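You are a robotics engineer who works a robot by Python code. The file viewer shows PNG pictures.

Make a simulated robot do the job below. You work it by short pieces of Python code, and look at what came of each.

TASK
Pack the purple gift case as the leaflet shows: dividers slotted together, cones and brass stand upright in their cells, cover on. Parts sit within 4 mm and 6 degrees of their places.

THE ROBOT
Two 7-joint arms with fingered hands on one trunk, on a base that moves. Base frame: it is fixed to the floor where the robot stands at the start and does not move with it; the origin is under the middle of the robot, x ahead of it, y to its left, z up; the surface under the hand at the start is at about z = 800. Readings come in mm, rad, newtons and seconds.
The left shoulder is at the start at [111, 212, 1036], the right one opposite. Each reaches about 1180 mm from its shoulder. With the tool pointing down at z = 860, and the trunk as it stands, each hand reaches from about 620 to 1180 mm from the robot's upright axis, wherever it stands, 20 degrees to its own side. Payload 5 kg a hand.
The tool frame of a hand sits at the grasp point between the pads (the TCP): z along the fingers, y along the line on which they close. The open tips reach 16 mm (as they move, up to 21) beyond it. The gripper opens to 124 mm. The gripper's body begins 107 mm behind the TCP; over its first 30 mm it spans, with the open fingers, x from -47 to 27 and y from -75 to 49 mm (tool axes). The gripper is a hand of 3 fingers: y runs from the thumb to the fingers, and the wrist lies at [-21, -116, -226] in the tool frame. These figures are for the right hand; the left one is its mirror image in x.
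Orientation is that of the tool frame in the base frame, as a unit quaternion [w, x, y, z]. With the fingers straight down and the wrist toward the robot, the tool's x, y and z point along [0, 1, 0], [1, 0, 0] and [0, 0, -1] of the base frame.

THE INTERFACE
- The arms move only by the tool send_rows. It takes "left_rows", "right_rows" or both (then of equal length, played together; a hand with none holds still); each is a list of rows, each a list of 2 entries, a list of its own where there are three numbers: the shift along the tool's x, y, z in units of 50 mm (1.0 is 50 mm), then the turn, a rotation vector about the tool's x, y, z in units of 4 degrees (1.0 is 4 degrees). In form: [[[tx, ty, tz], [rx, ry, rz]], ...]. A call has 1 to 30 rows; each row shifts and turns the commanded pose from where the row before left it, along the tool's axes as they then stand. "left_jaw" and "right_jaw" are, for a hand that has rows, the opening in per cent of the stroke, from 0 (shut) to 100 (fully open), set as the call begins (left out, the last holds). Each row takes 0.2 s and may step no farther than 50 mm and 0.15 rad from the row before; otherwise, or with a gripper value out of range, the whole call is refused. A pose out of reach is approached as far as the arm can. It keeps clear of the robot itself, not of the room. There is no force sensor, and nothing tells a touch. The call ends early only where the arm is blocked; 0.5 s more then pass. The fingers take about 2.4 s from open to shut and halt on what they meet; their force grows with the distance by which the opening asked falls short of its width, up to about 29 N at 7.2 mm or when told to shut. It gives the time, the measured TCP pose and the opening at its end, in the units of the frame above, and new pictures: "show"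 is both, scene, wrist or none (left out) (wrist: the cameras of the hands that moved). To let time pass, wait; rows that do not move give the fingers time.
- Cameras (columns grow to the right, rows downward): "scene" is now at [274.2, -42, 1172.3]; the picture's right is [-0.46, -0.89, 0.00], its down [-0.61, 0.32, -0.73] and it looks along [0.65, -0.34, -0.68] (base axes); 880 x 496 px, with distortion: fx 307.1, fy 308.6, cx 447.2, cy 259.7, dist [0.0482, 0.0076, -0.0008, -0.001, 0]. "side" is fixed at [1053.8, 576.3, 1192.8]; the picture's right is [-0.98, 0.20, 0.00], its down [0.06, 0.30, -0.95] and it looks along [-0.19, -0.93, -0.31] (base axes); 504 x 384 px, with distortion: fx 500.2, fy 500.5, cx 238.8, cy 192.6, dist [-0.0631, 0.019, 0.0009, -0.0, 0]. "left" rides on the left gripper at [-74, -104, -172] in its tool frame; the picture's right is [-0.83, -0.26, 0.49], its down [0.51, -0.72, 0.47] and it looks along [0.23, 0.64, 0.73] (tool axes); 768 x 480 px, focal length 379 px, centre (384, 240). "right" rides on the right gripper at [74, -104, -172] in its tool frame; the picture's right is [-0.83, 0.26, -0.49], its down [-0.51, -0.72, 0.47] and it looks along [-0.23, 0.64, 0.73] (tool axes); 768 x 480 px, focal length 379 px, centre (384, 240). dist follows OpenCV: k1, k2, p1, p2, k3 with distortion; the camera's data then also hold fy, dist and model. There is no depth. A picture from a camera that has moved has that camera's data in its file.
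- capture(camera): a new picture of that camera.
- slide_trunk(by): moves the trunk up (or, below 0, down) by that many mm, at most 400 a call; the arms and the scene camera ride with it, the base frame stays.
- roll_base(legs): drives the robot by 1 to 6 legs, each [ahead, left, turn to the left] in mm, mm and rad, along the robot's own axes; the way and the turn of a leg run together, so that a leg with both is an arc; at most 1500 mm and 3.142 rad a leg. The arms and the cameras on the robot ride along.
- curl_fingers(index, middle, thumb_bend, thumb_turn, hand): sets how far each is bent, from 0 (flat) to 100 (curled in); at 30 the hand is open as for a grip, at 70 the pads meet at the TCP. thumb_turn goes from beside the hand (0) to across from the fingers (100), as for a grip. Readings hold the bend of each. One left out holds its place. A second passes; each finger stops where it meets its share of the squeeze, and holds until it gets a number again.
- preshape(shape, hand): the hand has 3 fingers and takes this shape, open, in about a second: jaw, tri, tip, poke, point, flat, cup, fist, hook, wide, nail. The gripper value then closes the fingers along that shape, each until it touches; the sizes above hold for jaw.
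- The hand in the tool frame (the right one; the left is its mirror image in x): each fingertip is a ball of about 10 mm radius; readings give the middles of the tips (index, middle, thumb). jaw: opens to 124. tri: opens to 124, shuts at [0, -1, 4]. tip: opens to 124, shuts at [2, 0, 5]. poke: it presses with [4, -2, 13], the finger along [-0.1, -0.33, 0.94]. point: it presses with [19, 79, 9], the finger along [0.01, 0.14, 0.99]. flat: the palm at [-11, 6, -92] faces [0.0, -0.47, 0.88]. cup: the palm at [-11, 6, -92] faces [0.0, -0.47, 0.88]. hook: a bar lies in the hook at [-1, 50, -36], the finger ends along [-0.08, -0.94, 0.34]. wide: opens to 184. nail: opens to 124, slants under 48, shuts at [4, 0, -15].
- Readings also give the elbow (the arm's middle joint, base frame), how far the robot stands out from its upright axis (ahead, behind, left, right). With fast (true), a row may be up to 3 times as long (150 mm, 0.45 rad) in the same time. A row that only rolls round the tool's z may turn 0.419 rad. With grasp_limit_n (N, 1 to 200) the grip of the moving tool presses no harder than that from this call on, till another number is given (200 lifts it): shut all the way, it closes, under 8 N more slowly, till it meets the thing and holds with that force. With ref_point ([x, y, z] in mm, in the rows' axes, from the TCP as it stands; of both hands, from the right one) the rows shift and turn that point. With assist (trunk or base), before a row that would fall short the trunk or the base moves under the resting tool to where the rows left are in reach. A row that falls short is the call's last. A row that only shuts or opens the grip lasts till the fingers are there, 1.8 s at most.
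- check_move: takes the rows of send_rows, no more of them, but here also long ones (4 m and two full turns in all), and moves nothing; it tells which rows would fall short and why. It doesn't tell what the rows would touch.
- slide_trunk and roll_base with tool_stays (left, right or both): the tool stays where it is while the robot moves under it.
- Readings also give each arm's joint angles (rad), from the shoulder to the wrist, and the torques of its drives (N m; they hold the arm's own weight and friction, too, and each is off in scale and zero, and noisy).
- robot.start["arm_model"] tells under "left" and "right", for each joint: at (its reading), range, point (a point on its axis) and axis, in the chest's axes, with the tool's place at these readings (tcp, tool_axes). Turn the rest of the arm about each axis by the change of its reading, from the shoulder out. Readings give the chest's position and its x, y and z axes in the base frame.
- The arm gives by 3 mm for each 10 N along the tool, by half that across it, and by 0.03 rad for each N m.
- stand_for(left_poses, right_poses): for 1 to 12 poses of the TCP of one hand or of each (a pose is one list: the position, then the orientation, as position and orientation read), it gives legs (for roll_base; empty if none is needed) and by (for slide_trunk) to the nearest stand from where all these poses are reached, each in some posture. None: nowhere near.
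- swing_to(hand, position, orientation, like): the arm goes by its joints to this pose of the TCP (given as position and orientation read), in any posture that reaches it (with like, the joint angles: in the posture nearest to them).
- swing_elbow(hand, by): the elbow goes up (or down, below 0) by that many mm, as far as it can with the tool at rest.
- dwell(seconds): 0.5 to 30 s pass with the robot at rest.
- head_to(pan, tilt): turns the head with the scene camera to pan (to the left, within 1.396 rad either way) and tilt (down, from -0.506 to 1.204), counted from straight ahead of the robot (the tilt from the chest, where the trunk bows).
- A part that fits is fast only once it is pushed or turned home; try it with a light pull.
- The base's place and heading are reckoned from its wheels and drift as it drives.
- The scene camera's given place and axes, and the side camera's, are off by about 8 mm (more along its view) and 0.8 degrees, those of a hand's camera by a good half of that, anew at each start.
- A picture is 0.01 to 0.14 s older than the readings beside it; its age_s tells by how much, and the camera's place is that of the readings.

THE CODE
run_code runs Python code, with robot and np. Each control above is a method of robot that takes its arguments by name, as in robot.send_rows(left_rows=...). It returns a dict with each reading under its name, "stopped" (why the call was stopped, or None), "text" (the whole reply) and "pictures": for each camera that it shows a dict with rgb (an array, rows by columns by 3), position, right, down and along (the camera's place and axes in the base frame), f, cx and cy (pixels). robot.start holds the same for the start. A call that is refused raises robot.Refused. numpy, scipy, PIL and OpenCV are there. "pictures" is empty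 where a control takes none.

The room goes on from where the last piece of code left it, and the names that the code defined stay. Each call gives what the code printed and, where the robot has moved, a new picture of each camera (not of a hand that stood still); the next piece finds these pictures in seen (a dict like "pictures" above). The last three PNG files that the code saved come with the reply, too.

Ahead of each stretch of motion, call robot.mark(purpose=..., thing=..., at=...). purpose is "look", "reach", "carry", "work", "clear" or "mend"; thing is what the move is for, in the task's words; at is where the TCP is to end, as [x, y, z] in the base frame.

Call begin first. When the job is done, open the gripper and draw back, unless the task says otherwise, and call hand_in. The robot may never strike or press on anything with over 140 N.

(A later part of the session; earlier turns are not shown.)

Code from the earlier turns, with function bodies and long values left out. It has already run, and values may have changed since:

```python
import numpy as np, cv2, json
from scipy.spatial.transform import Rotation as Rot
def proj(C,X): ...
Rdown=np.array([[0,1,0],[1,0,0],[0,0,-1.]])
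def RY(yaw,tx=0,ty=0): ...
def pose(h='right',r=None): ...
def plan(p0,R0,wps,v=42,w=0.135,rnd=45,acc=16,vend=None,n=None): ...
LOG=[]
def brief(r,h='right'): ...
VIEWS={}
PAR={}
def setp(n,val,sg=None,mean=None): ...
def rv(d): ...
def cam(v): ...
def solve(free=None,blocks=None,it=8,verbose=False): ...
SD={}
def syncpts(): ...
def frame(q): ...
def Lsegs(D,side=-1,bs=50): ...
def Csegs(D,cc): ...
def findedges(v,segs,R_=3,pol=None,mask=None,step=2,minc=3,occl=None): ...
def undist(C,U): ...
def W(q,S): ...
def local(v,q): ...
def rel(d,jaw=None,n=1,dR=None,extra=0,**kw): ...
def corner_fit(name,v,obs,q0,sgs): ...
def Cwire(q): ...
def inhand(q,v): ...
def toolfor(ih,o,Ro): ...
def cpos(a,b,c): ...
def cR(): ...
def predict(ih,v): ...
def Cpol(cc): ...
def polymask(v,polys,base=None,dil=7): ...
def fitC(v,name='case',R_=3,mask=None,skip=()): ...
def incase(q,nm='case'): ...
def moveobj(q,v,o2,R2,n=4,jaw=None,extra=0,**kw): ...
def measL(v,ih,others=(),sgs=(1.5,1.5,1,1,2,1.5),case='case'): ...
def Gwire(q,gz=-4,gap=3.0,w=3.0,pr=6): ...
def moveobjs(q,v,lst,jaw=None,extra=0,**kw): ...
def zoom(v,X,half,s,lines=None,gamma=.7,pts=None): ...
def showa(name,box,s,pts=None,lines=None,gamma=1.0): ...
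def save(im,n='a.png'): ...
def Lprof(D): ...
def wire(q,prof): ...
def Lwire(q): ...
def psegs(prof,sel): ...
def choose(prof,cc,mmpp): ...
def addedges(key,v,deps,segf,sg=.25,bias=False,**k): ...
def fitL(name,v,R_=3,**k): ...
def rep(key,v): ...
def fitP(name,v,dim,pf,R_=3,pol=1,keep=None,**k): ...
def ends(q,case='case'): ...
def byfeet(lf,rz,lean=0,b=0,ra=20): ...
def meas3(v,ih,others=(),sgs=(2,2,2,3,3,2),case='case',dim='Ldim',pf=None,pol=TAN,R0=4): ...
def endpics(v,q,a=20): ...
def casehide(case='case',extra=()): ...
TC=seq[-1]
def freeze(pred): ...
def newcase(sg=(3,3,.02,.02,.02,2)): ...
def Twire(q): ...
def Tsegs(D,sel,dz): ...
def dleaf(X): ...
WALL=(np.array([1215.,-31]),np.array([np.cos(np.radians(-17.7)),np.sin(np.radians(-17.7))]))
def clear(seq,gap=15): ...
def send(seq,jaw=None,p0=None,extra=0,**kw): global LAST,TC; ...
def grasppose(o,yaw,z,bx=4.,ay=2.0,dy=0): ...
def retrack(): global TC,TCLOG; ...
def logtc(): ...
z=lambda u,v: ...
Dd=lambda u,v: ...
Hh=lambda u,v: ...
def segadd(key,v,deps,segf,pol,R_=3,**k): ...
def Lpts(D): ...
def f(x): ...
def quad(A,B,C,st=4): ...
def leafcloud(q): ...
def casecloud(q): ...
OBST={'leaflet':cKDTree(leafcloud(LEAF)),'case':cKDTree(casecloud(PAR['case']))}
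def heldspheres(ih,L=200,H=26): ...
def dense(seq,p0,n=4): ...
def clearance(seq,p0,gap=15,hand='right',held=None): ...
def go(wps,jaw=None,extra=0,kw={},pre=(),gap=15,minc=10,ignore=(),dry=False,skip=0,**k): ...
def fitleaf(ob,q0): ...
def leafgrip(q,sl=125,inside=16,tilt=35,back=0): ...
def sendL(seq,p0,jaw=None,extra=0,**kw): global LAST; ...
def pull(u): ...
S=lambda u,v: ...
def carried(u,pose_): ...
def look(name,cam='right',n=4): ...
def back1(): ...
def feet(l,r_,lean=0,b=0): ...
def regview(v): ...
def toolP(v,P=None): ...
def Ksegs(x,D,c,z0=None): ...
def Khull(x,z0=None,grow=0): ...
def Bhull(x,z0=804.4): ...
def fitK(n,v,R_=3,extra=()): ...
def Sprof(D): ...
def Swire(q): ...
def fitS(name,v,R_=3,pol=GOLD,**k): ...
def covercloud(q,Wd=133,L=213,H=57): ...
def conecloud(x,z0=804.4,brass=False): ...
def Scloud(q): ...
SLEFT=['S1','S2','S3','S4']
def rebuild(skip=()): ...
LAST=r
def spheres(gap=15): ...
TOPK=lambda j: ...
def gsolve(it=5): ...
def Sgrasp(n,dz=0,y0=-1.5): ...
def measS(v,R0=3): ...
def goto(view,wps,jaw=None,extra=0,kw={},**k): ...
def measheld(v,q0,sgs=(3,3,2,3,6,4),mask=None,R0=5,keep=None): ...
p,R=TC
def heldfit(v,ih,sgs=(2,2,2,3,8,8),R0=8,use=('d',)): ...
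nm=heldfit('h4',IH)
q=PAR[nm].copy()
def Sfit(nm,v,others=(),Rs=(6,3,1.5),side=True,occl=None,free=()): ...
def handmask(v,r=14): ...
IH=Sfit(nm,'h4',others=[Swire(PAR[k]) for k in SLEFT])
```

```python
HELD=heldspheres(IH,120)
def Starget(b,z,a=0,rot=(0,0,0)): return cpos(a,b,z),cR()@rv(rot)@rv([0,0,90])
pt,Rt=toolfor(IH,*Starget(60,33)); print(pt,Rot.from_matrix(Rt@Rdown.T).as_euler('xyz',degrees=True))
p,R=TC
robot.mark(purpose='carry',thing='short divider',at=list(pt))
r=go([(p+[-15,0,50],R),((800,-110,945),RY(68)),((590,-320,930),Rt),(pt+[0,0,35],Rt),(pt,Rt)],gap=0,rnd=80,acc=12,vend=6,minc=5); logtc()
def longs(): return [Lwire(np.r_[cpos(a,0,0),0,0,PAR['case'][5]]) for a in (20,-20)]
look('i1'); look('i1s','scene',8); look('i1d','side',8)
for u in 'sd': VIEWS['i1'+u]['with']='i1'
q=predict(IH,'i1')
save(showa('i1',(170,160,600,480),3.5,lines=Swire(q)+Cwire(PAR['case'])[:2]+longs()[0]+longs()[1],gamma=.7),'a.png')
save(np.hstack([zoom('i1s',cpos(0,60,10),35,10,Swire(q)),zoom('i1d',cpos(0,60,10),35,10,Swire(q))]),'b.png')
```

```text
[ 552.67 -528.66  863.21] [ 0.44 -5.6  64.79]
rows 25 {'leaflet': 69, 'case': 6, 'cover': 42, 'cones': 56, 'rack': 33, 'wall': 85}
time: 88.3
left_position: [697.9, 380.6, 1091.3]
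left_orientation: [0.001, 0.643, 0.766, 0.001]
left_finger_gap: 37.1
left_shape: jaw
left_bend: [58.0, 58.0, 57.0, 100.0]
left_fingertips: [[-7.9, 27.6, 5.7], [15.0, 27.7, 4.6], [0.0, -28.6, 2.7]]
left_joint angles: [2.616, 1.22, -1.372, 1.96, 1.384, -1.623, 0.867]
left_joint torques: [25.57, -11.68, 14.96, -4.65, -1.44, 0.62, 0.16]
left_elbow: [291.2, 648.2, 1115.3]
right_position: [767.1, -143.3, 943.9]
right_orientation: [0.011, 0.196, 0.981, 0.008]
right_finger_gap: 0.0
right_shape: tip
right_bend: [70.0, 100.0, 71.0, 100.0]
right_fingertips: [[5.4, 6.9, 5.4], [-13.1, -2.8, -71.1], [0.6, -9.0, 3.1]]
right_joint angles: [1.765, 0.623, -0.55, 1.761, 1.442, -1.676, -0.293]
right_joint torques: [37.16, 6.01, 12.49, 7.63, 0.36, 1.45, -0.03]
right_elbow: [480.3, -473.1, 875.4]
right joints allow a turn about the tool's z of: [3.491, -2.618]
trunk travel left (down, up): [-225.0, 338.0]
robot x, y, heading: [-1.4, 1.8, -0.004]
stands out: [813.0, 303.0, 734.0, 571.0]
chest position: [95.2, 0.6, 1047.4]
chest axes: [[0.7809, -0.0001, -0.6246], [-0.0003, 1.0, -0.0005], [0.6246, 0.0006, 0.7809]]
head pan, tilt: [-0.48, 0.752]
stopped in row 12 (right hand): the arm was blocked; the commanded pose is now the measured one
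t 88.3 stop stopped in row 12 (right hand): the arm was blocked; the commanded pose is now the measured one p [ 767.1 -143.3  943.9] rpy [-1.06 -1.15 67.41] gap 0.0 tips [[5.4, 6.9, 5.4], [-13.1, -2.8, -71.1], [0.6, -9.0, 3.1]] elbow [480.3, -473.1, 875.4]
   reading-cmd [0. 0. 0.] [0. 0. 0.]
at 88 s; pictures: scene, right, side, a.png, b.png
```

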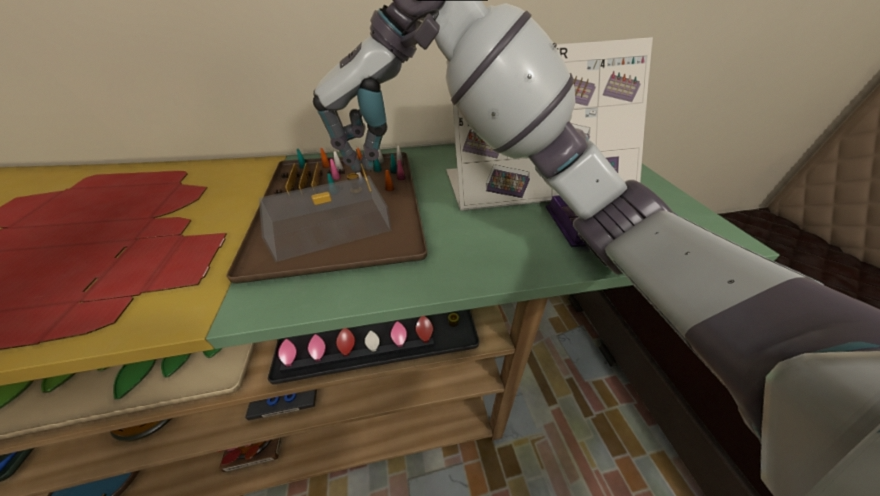

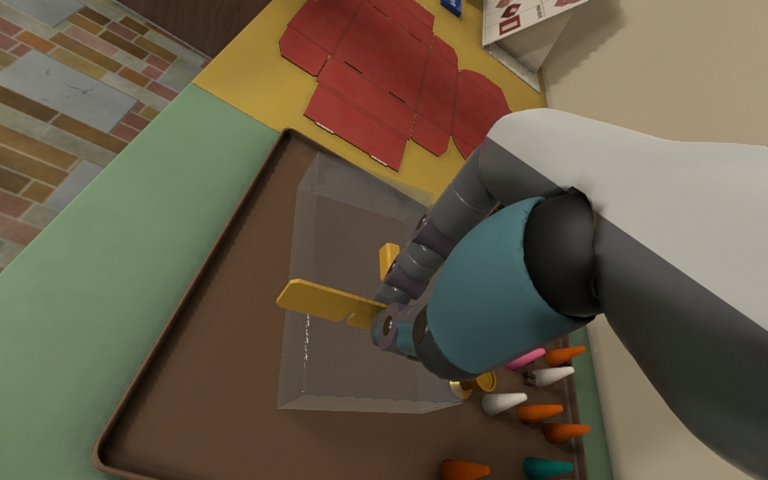

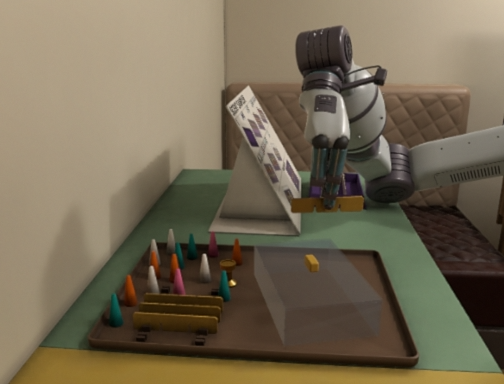

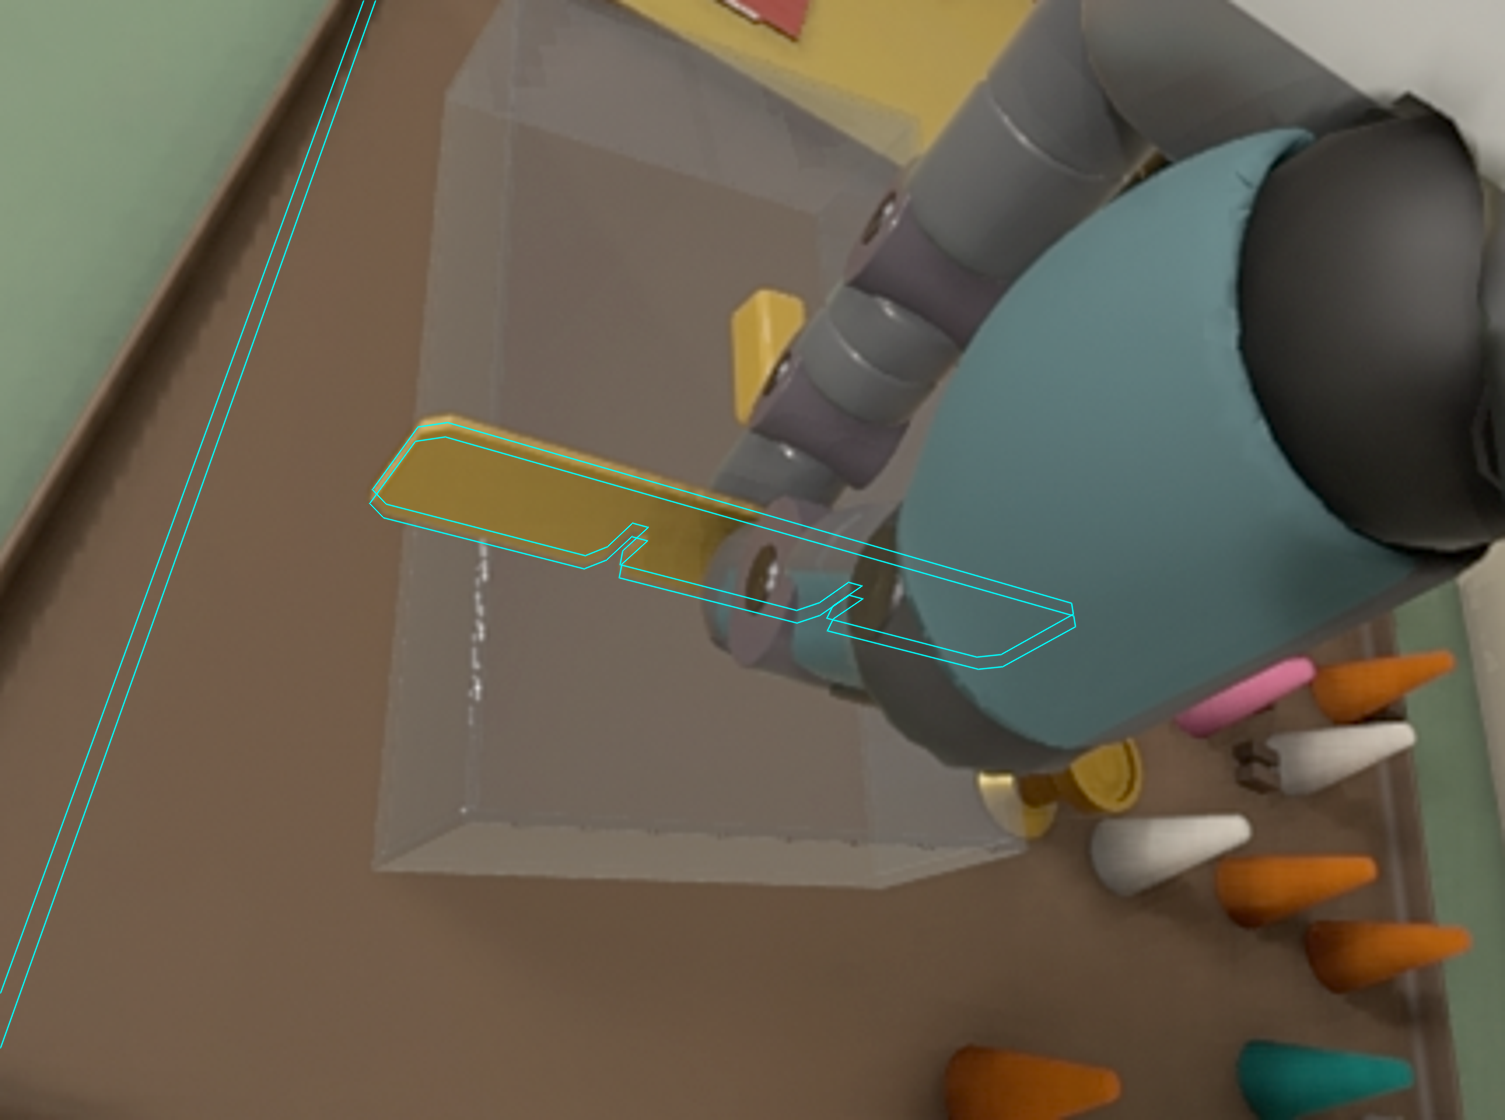

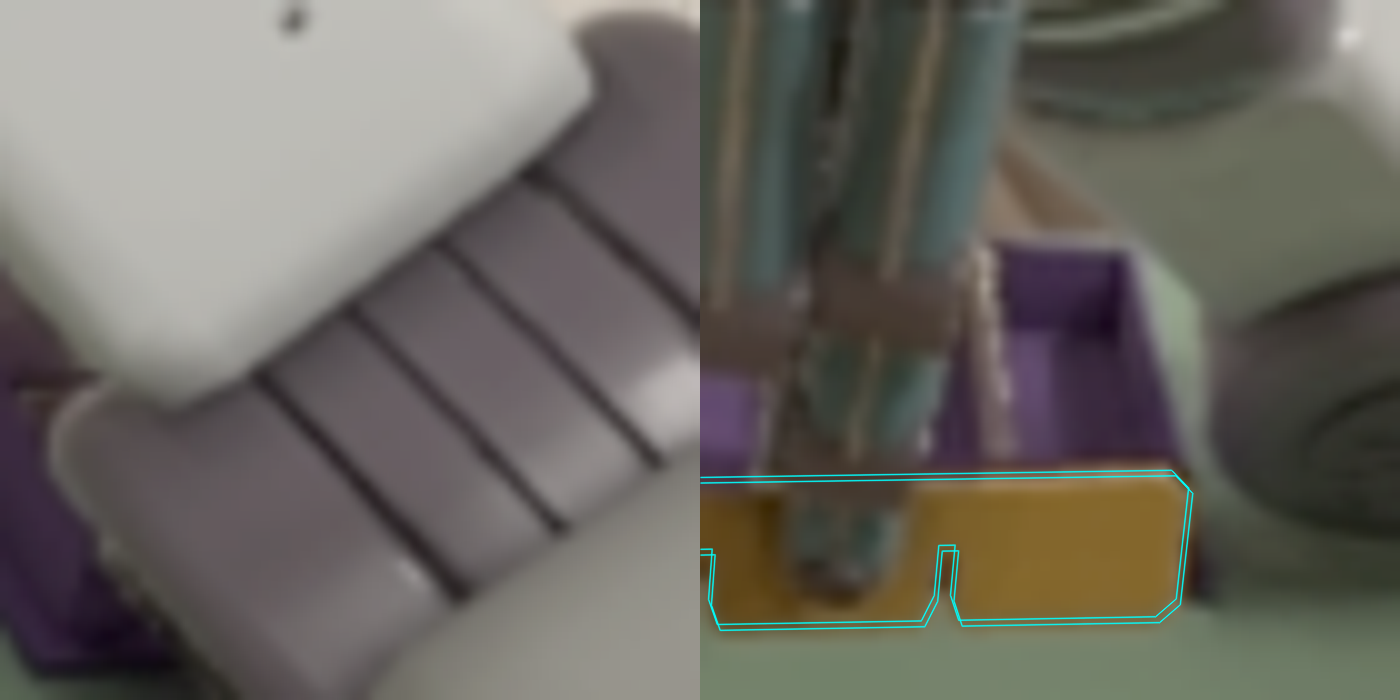

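```python
AM=robot.start['arm_model']['right']; q_at=np.array(AM['at']); AX=np.array(AM['axis']); AX/=np.linalg.norm(AX,axis=1)[:,None]; PT=np.array(AM['point']); RNG=np.array(AM['range'])
def chest(r=None):
    r=r or LAST; u,s_,vt=np.linalg.svd(np.array(r['chest axes']).T); return np.array(r['chest position']),u@vt
CH=chest(robot.start)
def fk(q,ch=CH):
    R=ch[1].copy(); t=ch[0].copy(); ax=[];pt=[]
    for i in range(7):
        ax.append(R@AX[i]); pt.append(R@PT[i]+t); Ri=cv2.Rodrigues(AX[i]*(q[i]-q_at[i]))[0]; t=t+R@(PT[i]-Ri@PT[i]); R=R@Ri
    return R@np.array(AM['tcp'])+t,R@np.array(AM['tool_axes']).T,np.array(ax),np.array(pt)
for l in LOG+[LAST]:
    q=np.array(l['right_joint angles']); p,R,ax,pt=fk(q,chest(l))
    print(l['time'],np.round(l['right_position']),'err',np.round(p-l['right_position']),'q',q,'elbow',np.round(l['right_elbow']),np.round(pt[3]-l['right_elbow']))
save(np.hstack([showa('i1d',(280,100,504,260),4,gamma=.7),showa('i1s',(520,150,720,310),4,gamma=.7,lines=Cwire(PAR['case'])[:3])]),'a.png')
```

```text
5.4 [683. -93. 830.] err [ 0.  0. -1.] q [-0.46  2.46  1.12  2.22  1.1  -1.41  1.9 ] elbow [ 471. -490. 1191.] [-1.  0. -2.]
6.6 [684. -94. 829.] err [-1.  2. -1.] q [-0.46  2.46  1.12  2.22  1.1  -1.4   1.9 ] elbow [ 471. -489. 1188.] [-1. -0.  1.]
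10.7 [ 577. -566.  868.] err [-2.  0. -0.] q [-0.17  1.31  1.1   2.18  1.17 -1.35  0.65] elbow [  53. -682.  961.] [ 0. -1.  3.]
11.6 [ 576. -566.  859.] err [ 0. -1.  1.] q [-0.17  1.29  1.09  2.19  1.15 -1.31  0.64] elbow [  45. -679.  959.] [ 0. -1. -3.]
12.9 [ 574. -566.  844.] err [ 1. -2.  1.] q [-0.17  1.28  1.06  2.19  1.13 -1.29  0.66] elbow [  42. -679.  953.] [-1. -0. -1.]
14.4 [ 576. -564.  842.] err [ 0. -0. -3.] q [-0.18  1.29  1.05  2.22  1.06 -1.29  0.67] elbow [  42. -679.  955.] [2. 0. 0.]
15.6 [ 576. -567.  850.] err [1. 2. 1.] q [-0.18  1.33  1.05  2.23  1.03 -1.36  0.68] elbow [  61. -684.  969.] [-1.  0.  0.]
17.0 [ 576. -564.  843.] err [ 1. -0. -0.] q [-0.19  1.33  1.04  2.24  0.99 -1.35  0.69] elbow [  57. -684.  969.] [ 1.  1. -1.]
18.7 [ 577. -568.  829.] err [-1.  1. -1.] q [-0.23  1.32  1.04  2.23  0.98 -1.32  0.7 ] elbow [  51. -681.  972.] [ 1. -2. -4.]
20.4 [ 578. -567.  874.] err [-1.  1.  1.] q [-0.17  1.35  1.1   2.23  1.06 -1.4   0.67] elbow [  65. -685.  974.] [-1.  1.  0.]
24.0 [ 808. -242.  869.] err [-1.  1. -1.] q [-0.55  2.2   1.2   1.6   2.19 -0.96 -0.75] elbow [ 407. -582. 1126.] [-4.  3.  1.]
25.5 [ 804. -234.  830.] err [-0. -1.  0.] q [-0.59  2.2   1.18  1.62  2.18 -0.91 -0.77] elbow [ 412. -578. 1116.] [-4. -1. -1.]
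26.3 [ 803. -238.  830.] err [0. 2. 0.] q [-0.59  2.2   1.18  1.62  2.18 -0.92 -0.78] elbow [ 408. -581. 1114.] [-1.  1.  1.]
27.5 [ 804. -238.  831.] err [-2.  0. -1.] q [-0.59  2.2   1.18  1.62  2.18 -0.92 -0.78] elbow [ 406. -579. 1113.] [ 1. -1.  1.]
31.8 [ 535. -561.  868.] err [ 0.  0. -1.] q [-0.14  1.2   1.14  2.25  1.22 -1.37  0.5 ] elbow [  17. -671.  927.] [-0.  1.  2.]
34.1 [ 506. -462.  872.] err [-0. -2. -0.] q [-0.14  1.23  1.12  2.46  1.18 -1.45  0.74] elbow [  28. -673.  940.] [-0. -2. -0.]
37.0 [ 329. -615.  872.] err [-2.  1. -0.] q [-0.04  0.69  1.5   2.28  1.6  -1.61 -0.25] elbow [-114. -548.  773.] [ 2.  3. -2.]
40.0 [ 366. -608.  851.] err [ 0.  2. -1.] q [-0.02  0.72  1.38  2.29  1.52 -1.54 -0.24] elbow [ -98. -554.  771.] [-2.  2. -1.]
64.3 [ 481. -555.  849.] err [-1.  1.  1.] q [ 0.04  0.92  1.09  2.38  1.15 -1.42  0.3 ] elbow [ -33. -614.  817.] [-1.  3. -1.]
66.5 [ 520. -578.  860.] err [ 1. -0.  0.] q [ 0.07  1.03  1.04  2.26  1.17 -1.39  0.3 ] elbow [  -1. -638.  846.] [1. 1. 1.]
67.6 [ 520. -578.  856.] err [1. 0. 0.] q [ 0.07  1.05  1.03  2.26  1.17 -1.41  0.33] elbow [   3. -639.  856.] [ 1. -2. -2.]
68.8 [ 522. -577.  847.] err [-0. -1.  3.] q [ 0.06  1.04  1.02  2.25  1.16 -1.4   0.32] elbow [   2. -641.  850.] [0. 1. 3.]
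70.3 [ 522. -579.  830.] err [-1. -0.  0.] q [ 0.05  1.01  0.99  2.26  1.13 -1.36  0.3 ] elbow [  -7. -634.  840.] [0. 1. 2.]
72.4 [ 530. -517.  924.] err [ 0.  0. -1.] q [ 0.13  1.24  1.03  2.23  1.42 -1.5   0.3 ] elbow [  60. -672.  919.] [-0. -1.  1.]
80.5 [1035.   -4.  867.] err [-1. -1.  2.] q [ 2.17  0.02 -0.71  0.4   1.27 -1.44 -1.  ] elbow [ 592. -202. 1025.] [-3.  1.  0.]
81.6 [1036.   -2.  845.] err [-1. -0.  1.] q [ 2.14  0.02 -0.71  0.4   1.26 -1.42 -1.01] elbow [ 592. -196. 1013.] [-2. -3. -0.]
82.8 [1035.   -2.  829.] err [-0.  0.  2.] q [ 2.12  0.02 -0.7   0.39  1.26 -1.41 -1.03] elbow [ 589. -195. 1002.] [-0. -4.  3.]
83.9 [1035.   -1.  830.] err [ 0. -0. -0.] q [ 2.12  0.02 -0.7   0.39  1.26 -1.41 -1.03] elbow [ 589. -195. 1002.] [-0. -3.  2.]
85.6 [1036.   -0.  885.] err [-1. -1.  0.] q [ 2.21 -0.01 -0.68  0.33  1.26 -1.45 -1.03] elbow [ 592. -187. 1046.] [-2. -0. -1.]
88.3 [ 767. -143.  944.] err [-0.  1. -1.] q [ 1.76  0.62 -0.55  1.76  1.44 -1.68 -0.29] elbow [ 480. -473.  875.] [-1. -2.  2.]
88.3 [ 767. -143.  944.] err [-0.  1. -1.] q [ 1.76  0.62 -0.55  1.76  1.44 -1.68 -0.29] elbow [ 480. -473.  875.] [-1. -2.  2.]
at 88 s; pictures: a.png
```

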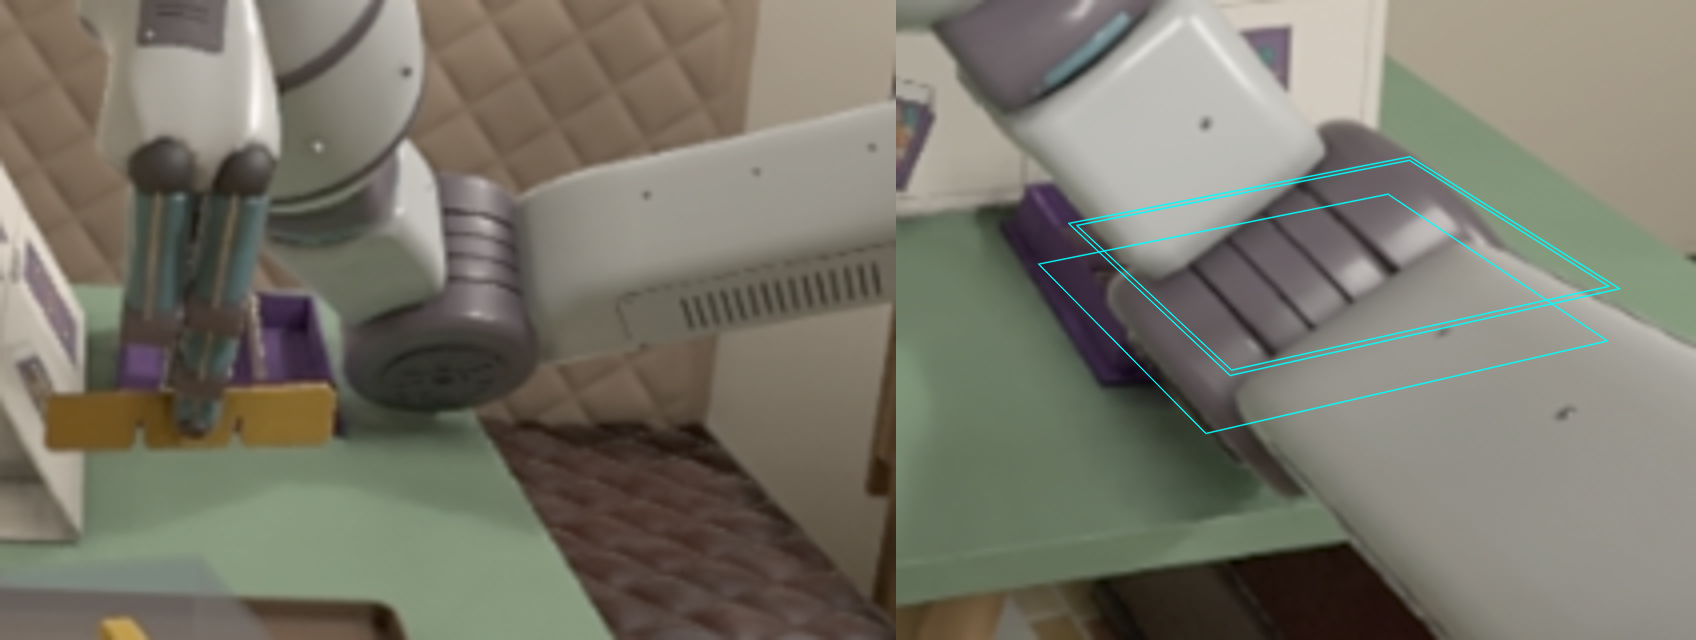

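```python
def jac(q):
    p,R,ax,pt=fk(q); return p,R,np.vstack([np.cross(ax,p-pt).T,ax.T]),pt
def simik(q,seq,p0,Wt=np.ones(7),gain=0,qref=None,sub=3):
    q=np.array(q,float); out=[]
    for p2,R2 in dense(seq,p0,sub):
        for it in range(3):
            p,R,J,pt=jac(q); e=np.r_[p2-p,300*Rot.from_matrix(R2@R.T).as_rotvec()]; J=J*np.r_[1,1,1,300,300,300][:,None]
            w=1/Wt.copy()
            for _ in range(2):
                Jp=(w[:,None]*J.T)@np.linalg.inv((J*w)@J.T+4*np.eye(6)); dq=Jp@e
                if gain and it==0: dq+=(np.eye(7)-Jp@J)@((qref-q)*gain/sub)
                hit=(q+dq>RNG[:,1])|(q+dq<RNG[:,0])
                if not hit.any(): break
                w=np.where(hit,1e-5,w)
            q=np.clip(q+dq,RNG[:,0],RNG[:,1])
        out.append(q.copy())
    return np.array(out)
byt={l['time']:l for l in LOG}
def P_(t): return pose('right',byt[t])
def Q_(t): return np.array(byt[t]['right_joint angles'])
st0=pose('right',robot.start); qa1=np.array(VIEWS['a1']['r']['right_joint angles'])
CASES=[(np.array(robot.start['right_joint angles']),st0,plan(*st0,[((620,-330,1010),RY(-8)),((687,-94,915),RY(-17.7))]),qa1),
(qa1,pose('right',VIEWS['a1']['r']),plan(*pose('right',VIEWS['a1']['r']),[P_(5.4)],v=25,acc=10,vend=5),Q_(5.4)),
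(Q_(6.6),P_(6.6),plan(*P_(6.6),[(P_(6.6)[0]+[0,0,65],P_(6.6)[1]),(P_(10.7)[0]+[0,0,25],P_(10.7)[1]),P_(10.7)],acc=10,vend=8,rnd=35),Q_(10.7)),
(Q_(20.4),P_(20.4),plan(*P_(20.4),[((657,-352,900),RY(30)),(P_(24.0)[0]+[-10,0,20],RY(66)),P_(24.0)],rnd=80,vend=8),Q_(24.0)),
(Q_(27.5),P_(27.5),plan(*P_(27.5),[(P_(27.5)[0]+[0,0,70],P_(27.5)[1]),((660,-330,905),RY(35)),(P_(31.8)[0]+[0,0,25],P_(31.8)[1]),P_(31.8)],acc=10,vend=7,rnd=40),Q_(31.8)),
(Q_(34.1),P_(34.1),plan(*P_(34.1),[((420,-470,915),RY(-3)),(P_(37.0)[0]+[0,10,38],P_(37.0)[1]),P_(37.0)],v=36,acc=10,vend=6),Q_(37.0)),
(Q_(72.4),P_(72.4),plan(*P_(72.4),[((610,-270,945),RY(30)),((880,-60,945),RY(66)),(P_(80.5)[0]+[0,0,50],P_(80.5)[1]),P_(80.5)],rnd=90,vend=7),Q_(80.5)),
(Q_(85.6),P_(85.6),plan(*P_(85.6),[(P_(85.6)[0]+[-15,0,50],P_(85.6)[1]),((800,-110,945),RY(68)),P_(88.3)],rnd=80,acc=12),Q_(88.3))]
for q0,p0,seq,q1 in CASES:
    Q=simik(q0,seq,p0); print(Q[-1],q1,np.round(fk(Q[-1])[3][3]),np.round(fk(q1)[3][3]))
```

```text
[-0.08  2.56  0.89  2.18  1.37 -1.19  1.85] [-0.23  2.48  1.07  2.18  1.32 -1.35  1.81] [ 412. -450. 1325.] [ 433. -482. 1267.]
[-0.35  2.5   1.    2.22  1.14 -1.32  1.95] [-0.46  2.46  1.12  2.22  1.1  -1.41  1.9 ] [ 464. -473. 1229.] [ 472. -489. 1186.]
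[-0.18  1.32  1.11  2.18  1.18 -1.34  0.65] [-0.17  1.31  1.1   2.18  1.17 -1.35  0.65] [  55. -683.  967.] [  54. -683.  964.]
[-0.54  2.2   1.19  1.6   2.2  -0.96 -0.75] [-0.55  2.2   1.2   1.6   2.19 -0.96 -0.75] [ 404. -580. 1130.] [ 404. -580. 1127.]
[-0.14  1.2   1.15  2.25  1.22 -1.38  0.5 ] [-0.14  1.2   1.14  2.25  1.22 -1.37  0.5 ] [  17. -670.  929.] [  17. -670.  928.]
[-0.02  0.69  1.49  2.28  1.59 -1.62 -0.25] [-0.04  0.69  1.5   2.28  1.6  -1.61 -0.25] [-109. -545.  770.] [-112. -546.  773.]
[-0.47  2.57  0.74  1.31 -2.86 -0.49 -1.65] [ 2.17  0.02 -0.71  0.4   1.27 -1.44 -1.  ] [ 499. -452. 1184.] [ 590. -200. 1026.]
[ 1.74  0.58 -0.49  1.76  1.4  -1.73 -0.3 ] [ 1.76  0.62 -0.55  1.76  1.44 -1.68 -0.29] [ 483. -461.  864.] [ 479. -476.  879.]
at 88 s; pictures: none, as the robot has not moved
```

```python
def ik(q,p2,R2,lim=True,n=60):
    q=np.array(q,float)
    for it in range(n):
        p,R,J,pt=jac(q); e=np.r_[p2-p,300*Rot.from_matrix(R2@R.T).as_rotvec()]; J=J*np.r_[1,1,1,300,300,300][:,None]
        if np.linalg.norm(e)<.1: return q
        dq=J.T@np.linalg.solve(J@J.T+(25+np.linalg.norm(e)*5)*np.eye(6),e); q=q+dq*min(1,.4/np.abs(dq).max())
        if lim: q=np.clip(q,RNG[:,0],RNG[:,1])
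    return None
def swivel(q,step=.08,n=120):
    """self-motion through q, both ways, to the joint limits"""
    p0,R0,_,_=fk(q); out=[]
    for sg in (1,-1):
        qq=q.copy(); prev=None; o=[]
        for k in range(n):
            J=jac(qq)[2]*np.r_[1,1,1,300,300,300][:,None]; nv=np.linalg.svd(J)[2][-1]
            nv*=np.sign(nv@prev) if prev is not None else sg*np.sign(nv[2]); prev=nv
            qq=ik(qq+nv*step,p0,R0,lim=False)
            if qq is None or (qq>RNG[:,1]).any() or (qq<RNG[:,0]).any(): break
            o.append(qq)
        out=o[::-1]+[q] if sg==1 else out+o
    return np.array(out)
def margin(q): return float(np.min(np.minimum(q-RNG[:,0],RNG[:,1]-q)))
def families(p,R,n=40,ch=None):
    rng=np.random.default_rng(0); F=[]
    for k in range(n):
        q=ik(rng.uniform(RNG[:,0]*.9,RNG[:,1]*.9),np.array(p,float),R)
        if q is None or any(np.linalg.norm(f-q,axis=1).min()<.15 for f in F): continue
        F.append(swivel(q))
    return F
def pf(F,k=6):
    for f in F:
        print(' family')
        for q in f[np.unique(np.linspace(0,len(f)-1,k).astype(int))]: print('  ',q,'elbow',np.round(fk(q)[3][3]),'margin %.2f'%margin(q))
print(RNG.T)
print('now'); pf([swivel(Q_(88.3))],9)
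print('S2'); pf(families((1026,-28,831),RY(72.5)),8)
print('case'); pf(families((590,-560,840),RY(65)),8)
```

```text
[[-1.15 -0.4  -2.57  0.03 -2.86 -2.01 -3.  ]
 [ 2.97  2.57  2.57  2.51  2.86  2.01  3.  ]]
now
 family
   [ 1.64  0.34 -0.21  1.76  1.16 -2.   -0.38] elbow [ 503. -362.  805.] margin 0.01
   [ 1.7   0.52 -0.41  1.76  1.35 -1.8  -0.31] elbow [ 489. -438.  846.] margin 0.21
   [ 1.82  0.68 -0.65  1.76  1.5  -1.6  -0.29] elbow [ 472. -497.  903.] margin 0.41
   [ 1.98  0.8  -0.91  1.76  1.64 -1.42 -0.29] elbow [ 456. -536.  964.] margin 0.59
   [ 2.17  0.88 -1.18  1.76  1.76 -1.26 -0.31] elbow [ 442. -559. 1024.] margin 0.75
   [ 2.38  0.91 -1.47  1.76  1.89 -1.12 -0.35] elbow [ 429. -568. 1082.] margin 0.59
   [ 2.58  0.91 -1.75  1.76  2.02 -0.99 -0.4 ] elbow [ 418. -566. 1138.] margin 0.38
   [ 2.78  0.87 -2.02  1.76  2.18 -0.87 -0.49] elbow [ 407. -555. 1194.] margin 0.19
   [ 2.95  0.79 -2.26  1.76  2.37 -0.76 -0.62] elbow [ 397. -533. 1248.] margin 0.02
S2
 family
   [ 2.49 -0.23  2.53  0.57 -1.82 -1.28 -1.54] elbow [ 574. -121. 1122.] margin 0.03
   [ 2.34 -0.33  1.86  0.57 -1.19 -1.47 -1.53] elbow [ 573.  -87. 1072.] margin 0.07
   [ 2.16 -0.33  1.17  0.57 -0.57 -1.61 -1.41] elbow [ 574.  -90. 1012.] margin 0.08
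   [ 2.02 -0.2   0.45  0.57  0.12 -1.66 -1.21] elbow [ 578. -134.  964.] margin 0.20
   [ 2.   -0.02 -0.2   0.57  0.78 -1.57 -1.04] elbow [ 583. -194.  955.] margin 0.38
   [ 2.1   0.14 -0.92  0.57  1.47 -1.38 -0.95] elbow [ 587. -251.  991.] margin 0.53
   [ 2.27  0.2  -1.58  0.57  2.12 -1.2  -0.99] elbow [ 587. -270. 1048.] margin 0.53
   [ 2.44  0.13 -2.27  0.57  2.84 -1.08 -1.16] elbow [ 584. -249. 1107.] margin 0.02
 family
   [ 2.   -0.15  0.25  0.57 -2.82  1.64  1.99] elbow [ 580. -151.  957.] margin 0.05
   [ 2.   -0.04 -0.13  0.57 -2.44  1.59  2.09] elbow [ 583. -188.  954.] margin 0.36
   [ 2.03  0.06 -0.51  0.57 -2.06  1.5   2.16] elbow [ 585. -223.  965.] margin 0.46
   [ 2.11  0.15 -0.96  0.57 -1.63  1.37  2.19] elbow [ 587. -254.  993.] margin 0.53
   [ 2.21  0.19 -1.34  0.57 -1.26  1.26  2.18] elbow [ 587. -268. 1026.] margin 0.53
   [ 2.32  0.19 -1.78  0.57 -0.82  1.16  2.11] elbow [ 586. -268. 1066.] margin 0.53
   [ 2.42  0.15 -2.15  0.57 -0.43  1.09  2.02] elbow [ 584. -255. 1098.] margin 0.42
   [ 2.49  0.08 -2.56  0.57  0.03  1.07  1.88] elbow [ 582. -228. 1125.] margin 0.01
 family
   [ 2.49 -0.24  2.52  0.57  1.33  1.28  1.6 ] elbow [ 574. -120. 1121.] margin 0.04
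   [ 2.45 -0.28  2.3   0.57  1.55  1.35  1.59] elbow [ 573. -105. 1107.] margin 0.12
   [ 2.4  -0.31  2.07  0.57  1.76  1.41  1.6 ] elbow [ 573.  -94. 1090.] margin 0.09
   [ 2.34 -0.34  1.85  0.57  1.96  1.47  1.61] elbow [ 573.  -87. 1071.] margin 0.07
   [ 2.28 -0.35  1.62  0.57  2.17  1.53  1.64] elbow [ 573.  -84. 1051.] margin 0.06
   [ 2.22 -0.34  1.39  0.57  2.37  1.57  1.68] elbow [ 573.  -85. 1031.] margin 0.06
   [ 2.16 -0.32  1.16  0.57  2.58  1.61  1.73] elbow [ 574.  -90. 1011.] margin 0.08
   [ 2.1  -0.29  0.88  0.57  2.84  1.65  1.81] elbow [ 576. -103.  990.] margin 0.02
case
 family
   [ 2.97  0.18  2.19  1.75 -2.   -1.44 -2.68] elbow [ 473. -328. 1328.] margin 0.00
   [ 2.93  0.16  2.15  1.75 -1.96 -1.48 -2.7 ] elbow [ 485. -317. 1317.] margin 0.04
   [ 2.86  0.12  2.09  1.75 -1.89 -1.57 -2.73] elbow [ 507. -298. 1293.] margin 0.11
   [ 2.78  0.08  2.02  1.75 -1.82 -1.66 -2.76] elbow [ 526. -280. 1266.] margin 0.19
   [ 2.74  0.06  1.98  1.75 -1.79 -1.7  -2.77] elbow [ 535. -272. 1251.] margin 0.22
   [ 2.66  0.03  1.9   1.75 -1.72 -1.79 -2.78] elbow [ 552. -259. 1220.] margin 0.22
   [ 2.58  0.    1.83  1.75 -1.66 -1.88 -2.8 ] elbow [ 565. -248. 1186.] margin 0.13
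   [ 2.5  -0.02  1.75  1.75 -1.59 -1.97 -2.8 ] elbow [ 576. -240. 1151.] margin 0.04
 family
   [-1.14  1.51  1.86  1.75 -0.99  1.28  2.06] elbow [ 118. -691. 1045.] margin 0.01
   [-0.85  1.51  1.59  1.75 -1.    1.3   2.07] elbow [ 119. -692. 1037.] margin 0.30
   [-0.5   1.51  1.26  1.75 -1.02  1.32  2.08] elbow [ 119. -691. 1028.] margin 0.65
   [-0.15  1.5   0.94  1.75 -1.05  1.34  2.09] elbow [ 120. -691. 1017.] margin 0.66
   [ 0.14  1.47  0.67  1.75 -1.08  1.38  2.11] elbow [ 122. -690. 1001.] margin 0.63
   [ 0.5   1.39  0.41  1.75 -1.17  1.47  2.16] elbow [ 131. -685.  959.] margin 0.54
   [ 0.79  1.18  0.34  1.75 -1.35  1.7   2.23] elbow [ 163. -658.  869.] margin 0.31
   [ 0.98  0.93  0.41  1.75 -1.56  1.98  2.27] elbow [ 225. -604.  785.] margin 0.03
 family
   [ 0.34  2.43 -0.51  1.75 -2.86 -0.93 -2.07] elbow [ 255. -539. 1356.] margin 0.00
   [ 0.32  2.45 -0.53  1.75 -2.81 -0.94 -2.11] elbow [ 264. -529. 1362.] margin 0.05
   [ 0.3   2.48 -0.55  1.75 -2.76 -0.95 -2.15] elbow [ 275. -519. 1367.] margin 0.08
   [ 0.27  2.51 -0.56  1.75 -2.7  -0.97 -2.19] elbow [ 285. -508. 1371.] margin 0.05
   [ 0.25  2.54 -0.58  1.75 -2.65 -0.99 -2.23] elbow [ 296. -498. 1374.] margin 0.02
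 family
   [-1.1   1.51  1.82  1.75  2.15 -1.29 -1.08] elbow [ 118. -691. 1044.] margin 0.05
   [-0.81  1.51  1.55  1.75  2.14 -1.3  -1.07] elbow [ 119. -692. 1036.] margin 0.34
   [-0.46  1.51  1.22  1.75  2.12 -1.32 -1.06] elbow [ 119. -691. 1027.] margin 0.69
   [-0.17  1.5   0.95  1.75  2.09 -1.34 -1.05] elbow [ 120. -691. 1017.] margin 0.67
   [ 0.19  1.47  0.64  1.75  2.05 -1.38 -1.02] elbow [ 123. -690.  998.] margin 0.62
   [ 0.49  1.39  0.41  1.75  1.98 -1.46 -0.99] elbow [ 130. -685.  962.] margin 0.54
   [ 0.78  1.19  0.33  1.75  1.8  -1.69 -0.91] elbow [ 161. -660.  874.] margin 0.32
   [ 0.97  0.94  0.4   1.75  1.59 -1.97 -0.88] elbow [ 221. -607.  788.] margin 0.04
 family
   [ 2.94  1.64 -2.16  1.75 -1.04  1.34  2.09] elbow [ 120. -691. 1019.] margin 0.03
   [ 2.47  1.63 -1.72  1.75 -1.01  1.31  2.07] elbow [ 119. -691. 1033.] margin 0.49
   [ 1.95  1.63 -1.23  1.75 -0.98  1.28  2.06] elbow [ 118. -691. 1047.] margin 0.73
   [ 1.48  1.65 -0.8   1.75 -0.94  1.25  2.03] elbow [ 118. -691. 1064.] margin 0.76
   [ 0.95  1.77 -0.39  1.75 -0.8   1.14  1.93] elbow [ 121. -684. 1121.] margin 0.76
   [ 0.64  2.02 -0.35  1.75 -0.44  0.97  1.66] elbow [ 150. -648. 1232.] margin 0.55
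   [ 0.44  2.29 -0.45  1.75  0.04  0.9   1.27] elbow [ 214. -580. 1326.] margin 0.27
   [ 0.24  2.56 -0.59  1.75  0.52  0.99  0.89] elbow [ 302. -492. 1376.] margin 0.01
 family
   [2.94 0.16 2.16 1.75 1.17 1.47 0.45] elbow [ 483. -319. 1319.] margin 0.03
   [2.9  0.14 2.13 1.75 1.21 1.52 0.43] elbow [ 494. -309. 1308.] margin 0.07
   [2.83 0.1  2.06 1.75 1.28 1.6  0.4 ] elbow [ 515. -290. 1282.] margin 0.14
   [2.75 0.06 1.98 1.75 1.35 1.69 0.38] elbow [ 534. -274. 1254.] margin 0.22
   [2.71 0.04 1.95 1.75 1.38 1.74 0.37] elbow [ 542. -266. 1238.] margin 0.26
   [2.63 0.02 1.87 1.75 1.45 1.83 0.35] elbow [ 557. -254. 1206.] margin 0.18
   [ 2.55 -0.01  1.8   1.75  1.51  1.92  0.34] elbow [ 570. -244. 1172.] margin 0.09
   [ 2.47 -0.02  1.72  1.75  1.58  2.01  0.34] elbow [ 579. -237. 1137.] margin 0.00
 family
   [ 0.58  2.09 -0.37  1.75  2.82 -0.94 -1.58] elbow [ 165. -633. 1260.] margin 0.04
   [ 0.76  1.9  -0.33  1.75  2.52 -1.04 -1.34] elbow [ 133. -669. 1181.] margin 0.35
   [ 1.05  1.73 -0.45  1.75  2.29 -1.17 -1.18] elbow [ 119. -687. 1104.] margin 0.57
   [ 1.4   1.66 -0.73  1.75  2.21 -1.24 -1.12] elbow [ 118. -690. 1069.] margin 0.65
   [ 1.81  1.64 -1.1   1.75  2.17 -1.27 -1.09] elbow [ 118. -691. 1051.] margin 0.69
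   [ 2.16  1.63 -1.43  1.75  2.15 -1.29 -1.08] elbow [ 118. -691. 1041.] margin 0.71
   [ 2.51  1.63 -1.76  1.75  2.13 -1.31 -1.07] elbow [ 119. -691. 1032.] margin 0.46
   [ 2.92  1.64 -2.14  1.75  2.1  -1.34 -1.05] elbow [ 120. -691. 1019.] margin 0.05
at 88 s; pictures: none, as the robot has not moved
```

```python
TEDGE=(np.array([395.5,-617]),np.array([np.cos(np.radians(-17.7)),np.sin(np.radians(-17.7))]))
def armspheres(q):
    p,R,ax,pt=fk(q); sh,el,wr=pt[1],pt[3],pt[5]
    S=[np.r_[sh+(el-sh)*t,68] for t in np.linspace(.3,.9,6)]+[np.r_[el,82]]+[np.r_[el+(wr-el)*t,r] for t,r in ((.15,62),(.3,55),(.42,62),(.55,80),(.66,80),(.78,62),(.9,55),(1,62))]
    return np.array(S)
def armcheck(seq,p0,q0=None):
    Q=simik(LAST['right_joint angles'] if q0 is None else q0,seq,p0,sub=2); out={k:1e4 for k in list(OBST)+['table','wall']}
    for q in Q:
        S=armspheres(q)
        for k,T in OBST.items(): out[k]=min(out[k],(T.query(S[:,:3])[0]-S[:,3]).min())
        d=np.clip(-(S[:,:2]-TEDGE[0])@TEDGE[1],0,None); out['table']=min(out['table'],(np.hypot(d,np.clip(S[:,2]-803,0,None))-S[:,3]).min())
        out['wall']=min(out['wall'],(-(S[:,:2]-WALL[0])@WALL[1]-12-S[:,3]).min())
    err=np.linalg.norm(fk(Q[-1])[0]-seq[-1][0]); dq=np.abs(np.diff(Q,axis=0)).max()*2 if len(Q)>1 else 0
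    return dict(near=min(out,key=out.get),clear=int(min(out.values())),margin=round(min(margin(q) for q in Q),2),err=round(float(err),1),dq=round(float(dq),2),elbow_z=int(min(fk(q)[3][3][2] for q in Q)),q=Q[-1])
def go(wps,jaw=None,extra=0,kw={},pre=(),gap=15,minc=10,ignore=(),dry=False,skip=0,p0=None,**k):
    p0=p0 or TC
    p,R=pre[-1] if pre else p0; seq=list(pre)+plan(p,R,wps,**k); c=clearance(seq,p0,gap,held=HELD); a=armcheck(seq,p0)
    print('rows',len(seq),{a_:int(b[skip:].min()) for a_,b in c.items()},'\n arm',a)
    bad=[a_ for a_,b in c.items() if a_ not in ignore and b[skip:].min()<minc]
    if a['clear']<25 or a['margin']<.15 or a['err']>3: bad.append('arm')
    if dry: return seq,a['q']
    assert not bad,(bad,c)
    r=send(seq,jaw,p0=p0,extra=extra,**kw); print('   q',r['right_joint angles'])
    assert not r['stopped']
    return r
robot.mark(purpose='mend',thing='short divider',at=list(pose()[0]))
r=robot.swing_elbow(hand='right',by=210); LAST=r; brief(r); print(r['right_joint angles'])
TC=pose(); TCLOG=[]; logtc()
look('i2'); look('i2s','scene',8); look('i2d','side',8)
for u in 'sd': VIEWS['i2'+u]['with']='i2'
save(np.hstack([showa('i2d',(200,80,420,240),4,gamma=.7,lines=Cwire(PAR['case'])[:3]),showa('i2s',(510,130,710,290),4,gamma=.7,lines=Cwire(PAR['case'])[:3])]),'a.png')
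```

```text
t 90.7 stop None p [ 767.5 -143.4  943.7] rpy [-1.04 -1.26 67.53] gap 0.0 tips [[5.4, 6.9, 5.4], [-13.1, -2.8, -71.1], [0.6, -8.7, 2.5]] elbow [423.9, -568.9, 1090.8]
[2.426, 0.913, -1.531, 1.761, 1.916, -1.091, -0.356]
at 91 s; pictures: scene, side, a.png
```

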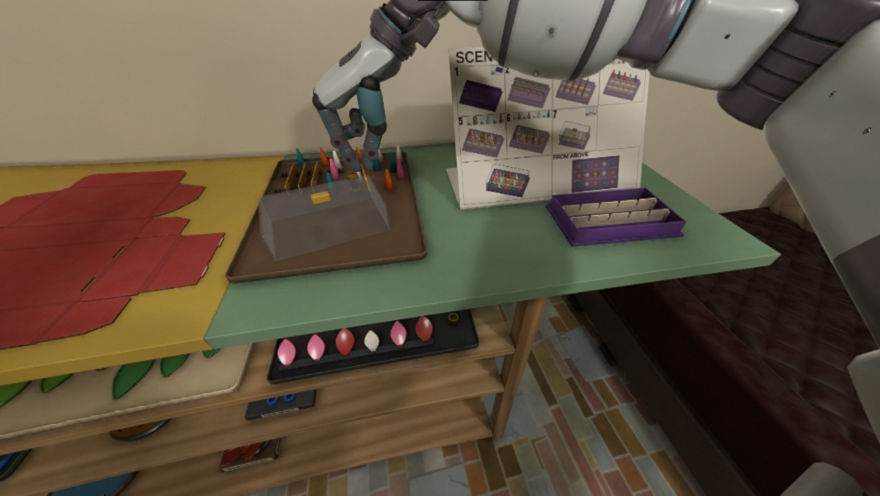

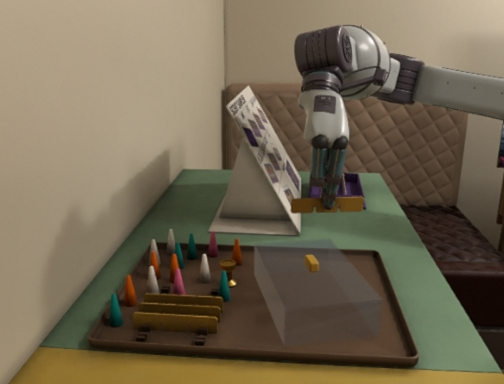

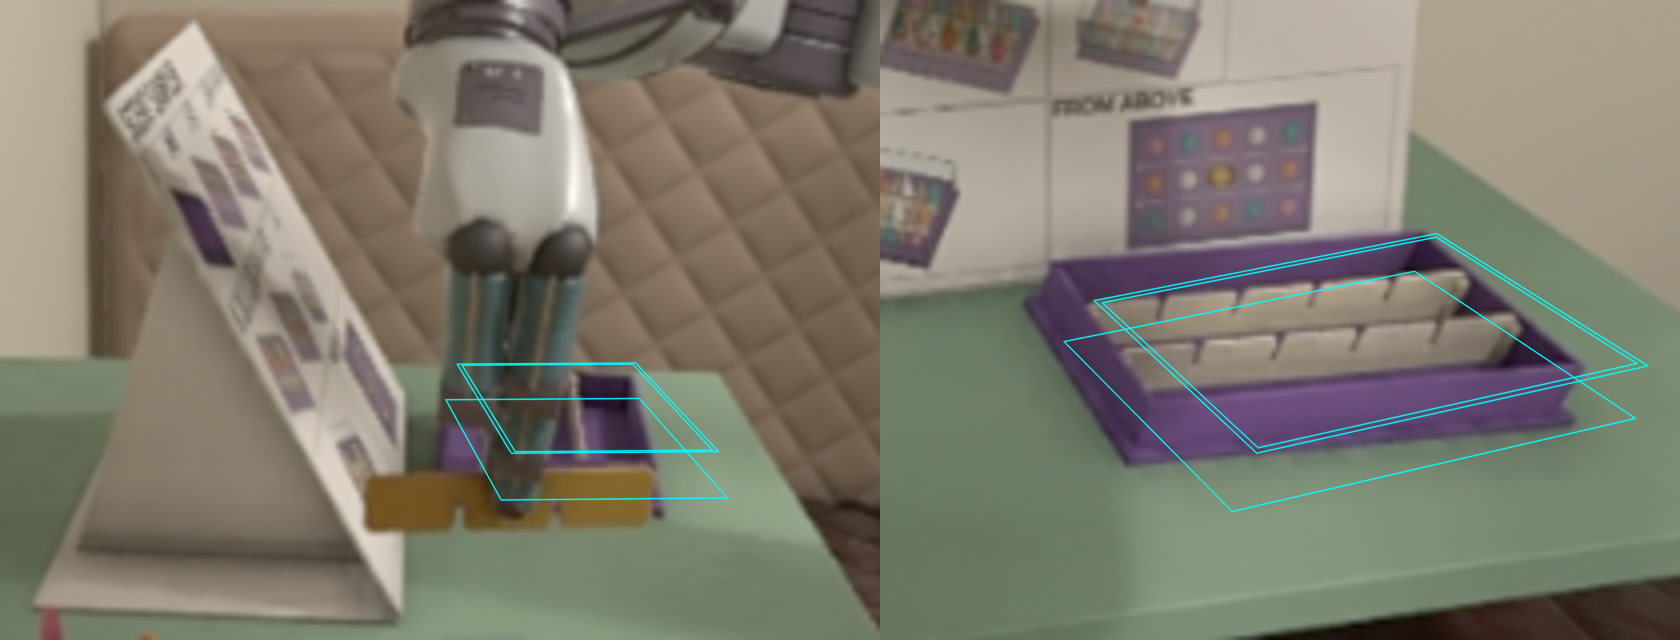

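```python
import inspect
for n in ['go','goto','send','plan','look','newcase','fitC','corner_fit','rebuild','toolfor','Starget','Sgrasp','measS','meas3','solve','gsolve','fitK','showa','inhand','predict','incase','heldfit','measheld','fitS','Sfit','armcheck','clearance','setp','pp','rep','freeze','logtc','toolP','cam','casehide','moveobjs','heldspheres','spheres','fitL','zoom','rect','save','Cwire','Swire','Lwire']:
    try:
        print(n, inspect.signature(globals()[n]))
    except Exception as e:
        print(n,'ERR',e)
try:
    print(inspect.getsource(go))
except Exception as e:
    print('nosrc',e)
print(list(VIEWS.keys()))
print(PAR['case'], OBST.keys())
```

```text
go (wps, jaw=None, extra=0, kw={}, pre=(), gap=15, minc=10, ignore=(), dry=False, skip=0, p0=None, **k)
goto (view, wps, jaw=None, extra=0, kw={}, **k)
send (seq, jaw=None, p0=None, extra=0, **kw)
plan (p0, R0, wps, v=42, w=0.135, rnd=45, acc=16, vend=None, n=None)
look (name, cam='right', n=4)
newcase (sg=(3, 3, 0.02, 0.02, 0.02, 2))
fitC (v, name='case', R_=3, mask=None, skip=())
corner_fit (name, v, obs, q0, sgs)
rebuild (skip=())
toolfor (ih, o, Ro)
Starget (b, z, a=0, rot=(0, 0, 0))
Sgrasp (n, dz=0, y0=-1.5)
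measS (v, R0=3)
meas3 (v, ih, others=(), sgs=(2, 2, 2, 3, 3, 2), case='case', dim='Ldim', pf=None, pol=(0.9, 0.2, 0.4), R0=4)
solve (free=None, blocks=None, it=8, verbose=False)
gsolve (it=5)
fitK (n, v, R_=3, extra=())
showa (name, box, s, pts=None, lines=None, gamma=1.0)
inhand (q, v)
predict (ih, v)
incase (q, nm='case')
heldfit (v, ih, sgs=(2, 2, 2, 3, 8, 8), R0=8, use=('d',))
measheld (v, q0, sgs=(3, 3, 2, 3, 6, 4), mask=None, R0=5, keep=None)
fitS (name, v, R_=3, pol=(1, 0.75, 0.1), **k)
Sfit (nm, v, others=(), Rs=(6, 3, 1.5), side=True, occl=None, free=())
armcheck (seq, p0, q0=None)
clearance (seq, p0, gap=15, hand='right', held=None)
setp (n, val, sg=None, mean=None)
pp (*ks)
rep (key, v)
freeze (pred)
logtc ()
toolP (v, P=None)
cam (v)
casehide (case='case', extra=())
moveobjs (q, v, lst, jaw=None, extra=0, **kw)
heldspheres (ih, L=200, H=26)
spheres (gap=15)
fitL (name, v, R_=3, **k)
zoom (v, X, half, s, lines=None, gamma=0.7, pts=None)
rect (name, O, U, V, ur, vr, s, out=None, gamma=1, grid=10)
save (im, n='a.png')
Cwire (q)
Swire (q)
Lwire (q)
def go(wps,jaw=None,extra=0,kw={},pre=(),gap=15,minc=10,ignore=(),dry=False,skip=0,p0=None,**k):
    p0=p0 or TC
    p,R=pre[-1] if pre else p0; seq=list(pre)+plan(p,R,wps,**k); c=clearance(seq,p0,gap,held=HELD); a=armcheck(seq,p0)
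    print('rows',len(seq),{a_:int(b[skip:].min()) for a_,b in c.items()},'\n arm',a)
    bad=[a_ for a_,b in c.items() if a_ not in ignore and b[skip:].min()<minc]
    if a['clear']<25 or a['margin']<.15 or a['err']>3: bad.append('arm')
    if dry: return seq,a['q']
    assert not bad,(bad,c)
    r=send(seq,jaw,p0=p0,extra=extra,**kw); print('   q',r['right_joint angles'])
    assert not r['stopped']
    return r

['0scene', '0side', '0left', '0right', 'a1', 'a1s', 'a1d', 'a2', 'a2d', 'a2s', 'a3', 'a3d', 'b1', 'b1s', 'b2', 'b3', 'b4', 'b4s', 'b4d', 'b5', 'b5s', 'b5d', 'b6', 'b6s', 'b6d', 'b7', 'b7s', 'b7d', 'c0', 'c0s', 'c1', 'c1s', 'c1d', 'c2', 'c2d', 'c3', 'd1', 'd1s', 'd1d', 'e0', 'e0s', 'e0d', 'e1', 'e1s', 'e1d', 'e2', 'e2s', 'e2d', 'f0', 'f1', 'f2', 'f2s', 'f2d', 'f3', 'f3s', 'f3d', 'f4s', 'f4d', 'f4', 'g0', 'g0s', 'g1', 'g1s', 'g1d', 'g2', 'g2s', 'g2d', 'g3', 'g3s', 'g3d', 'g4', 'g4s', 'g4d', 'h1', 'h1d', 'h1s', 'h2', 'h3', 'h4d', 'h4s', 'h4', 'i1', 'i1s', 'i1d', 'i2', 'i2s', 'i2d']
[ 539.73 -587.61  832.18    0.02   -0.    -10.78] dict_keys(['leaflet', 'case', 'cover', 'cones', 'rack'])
at 91 s; pictures: none, as the robot has not moved
```

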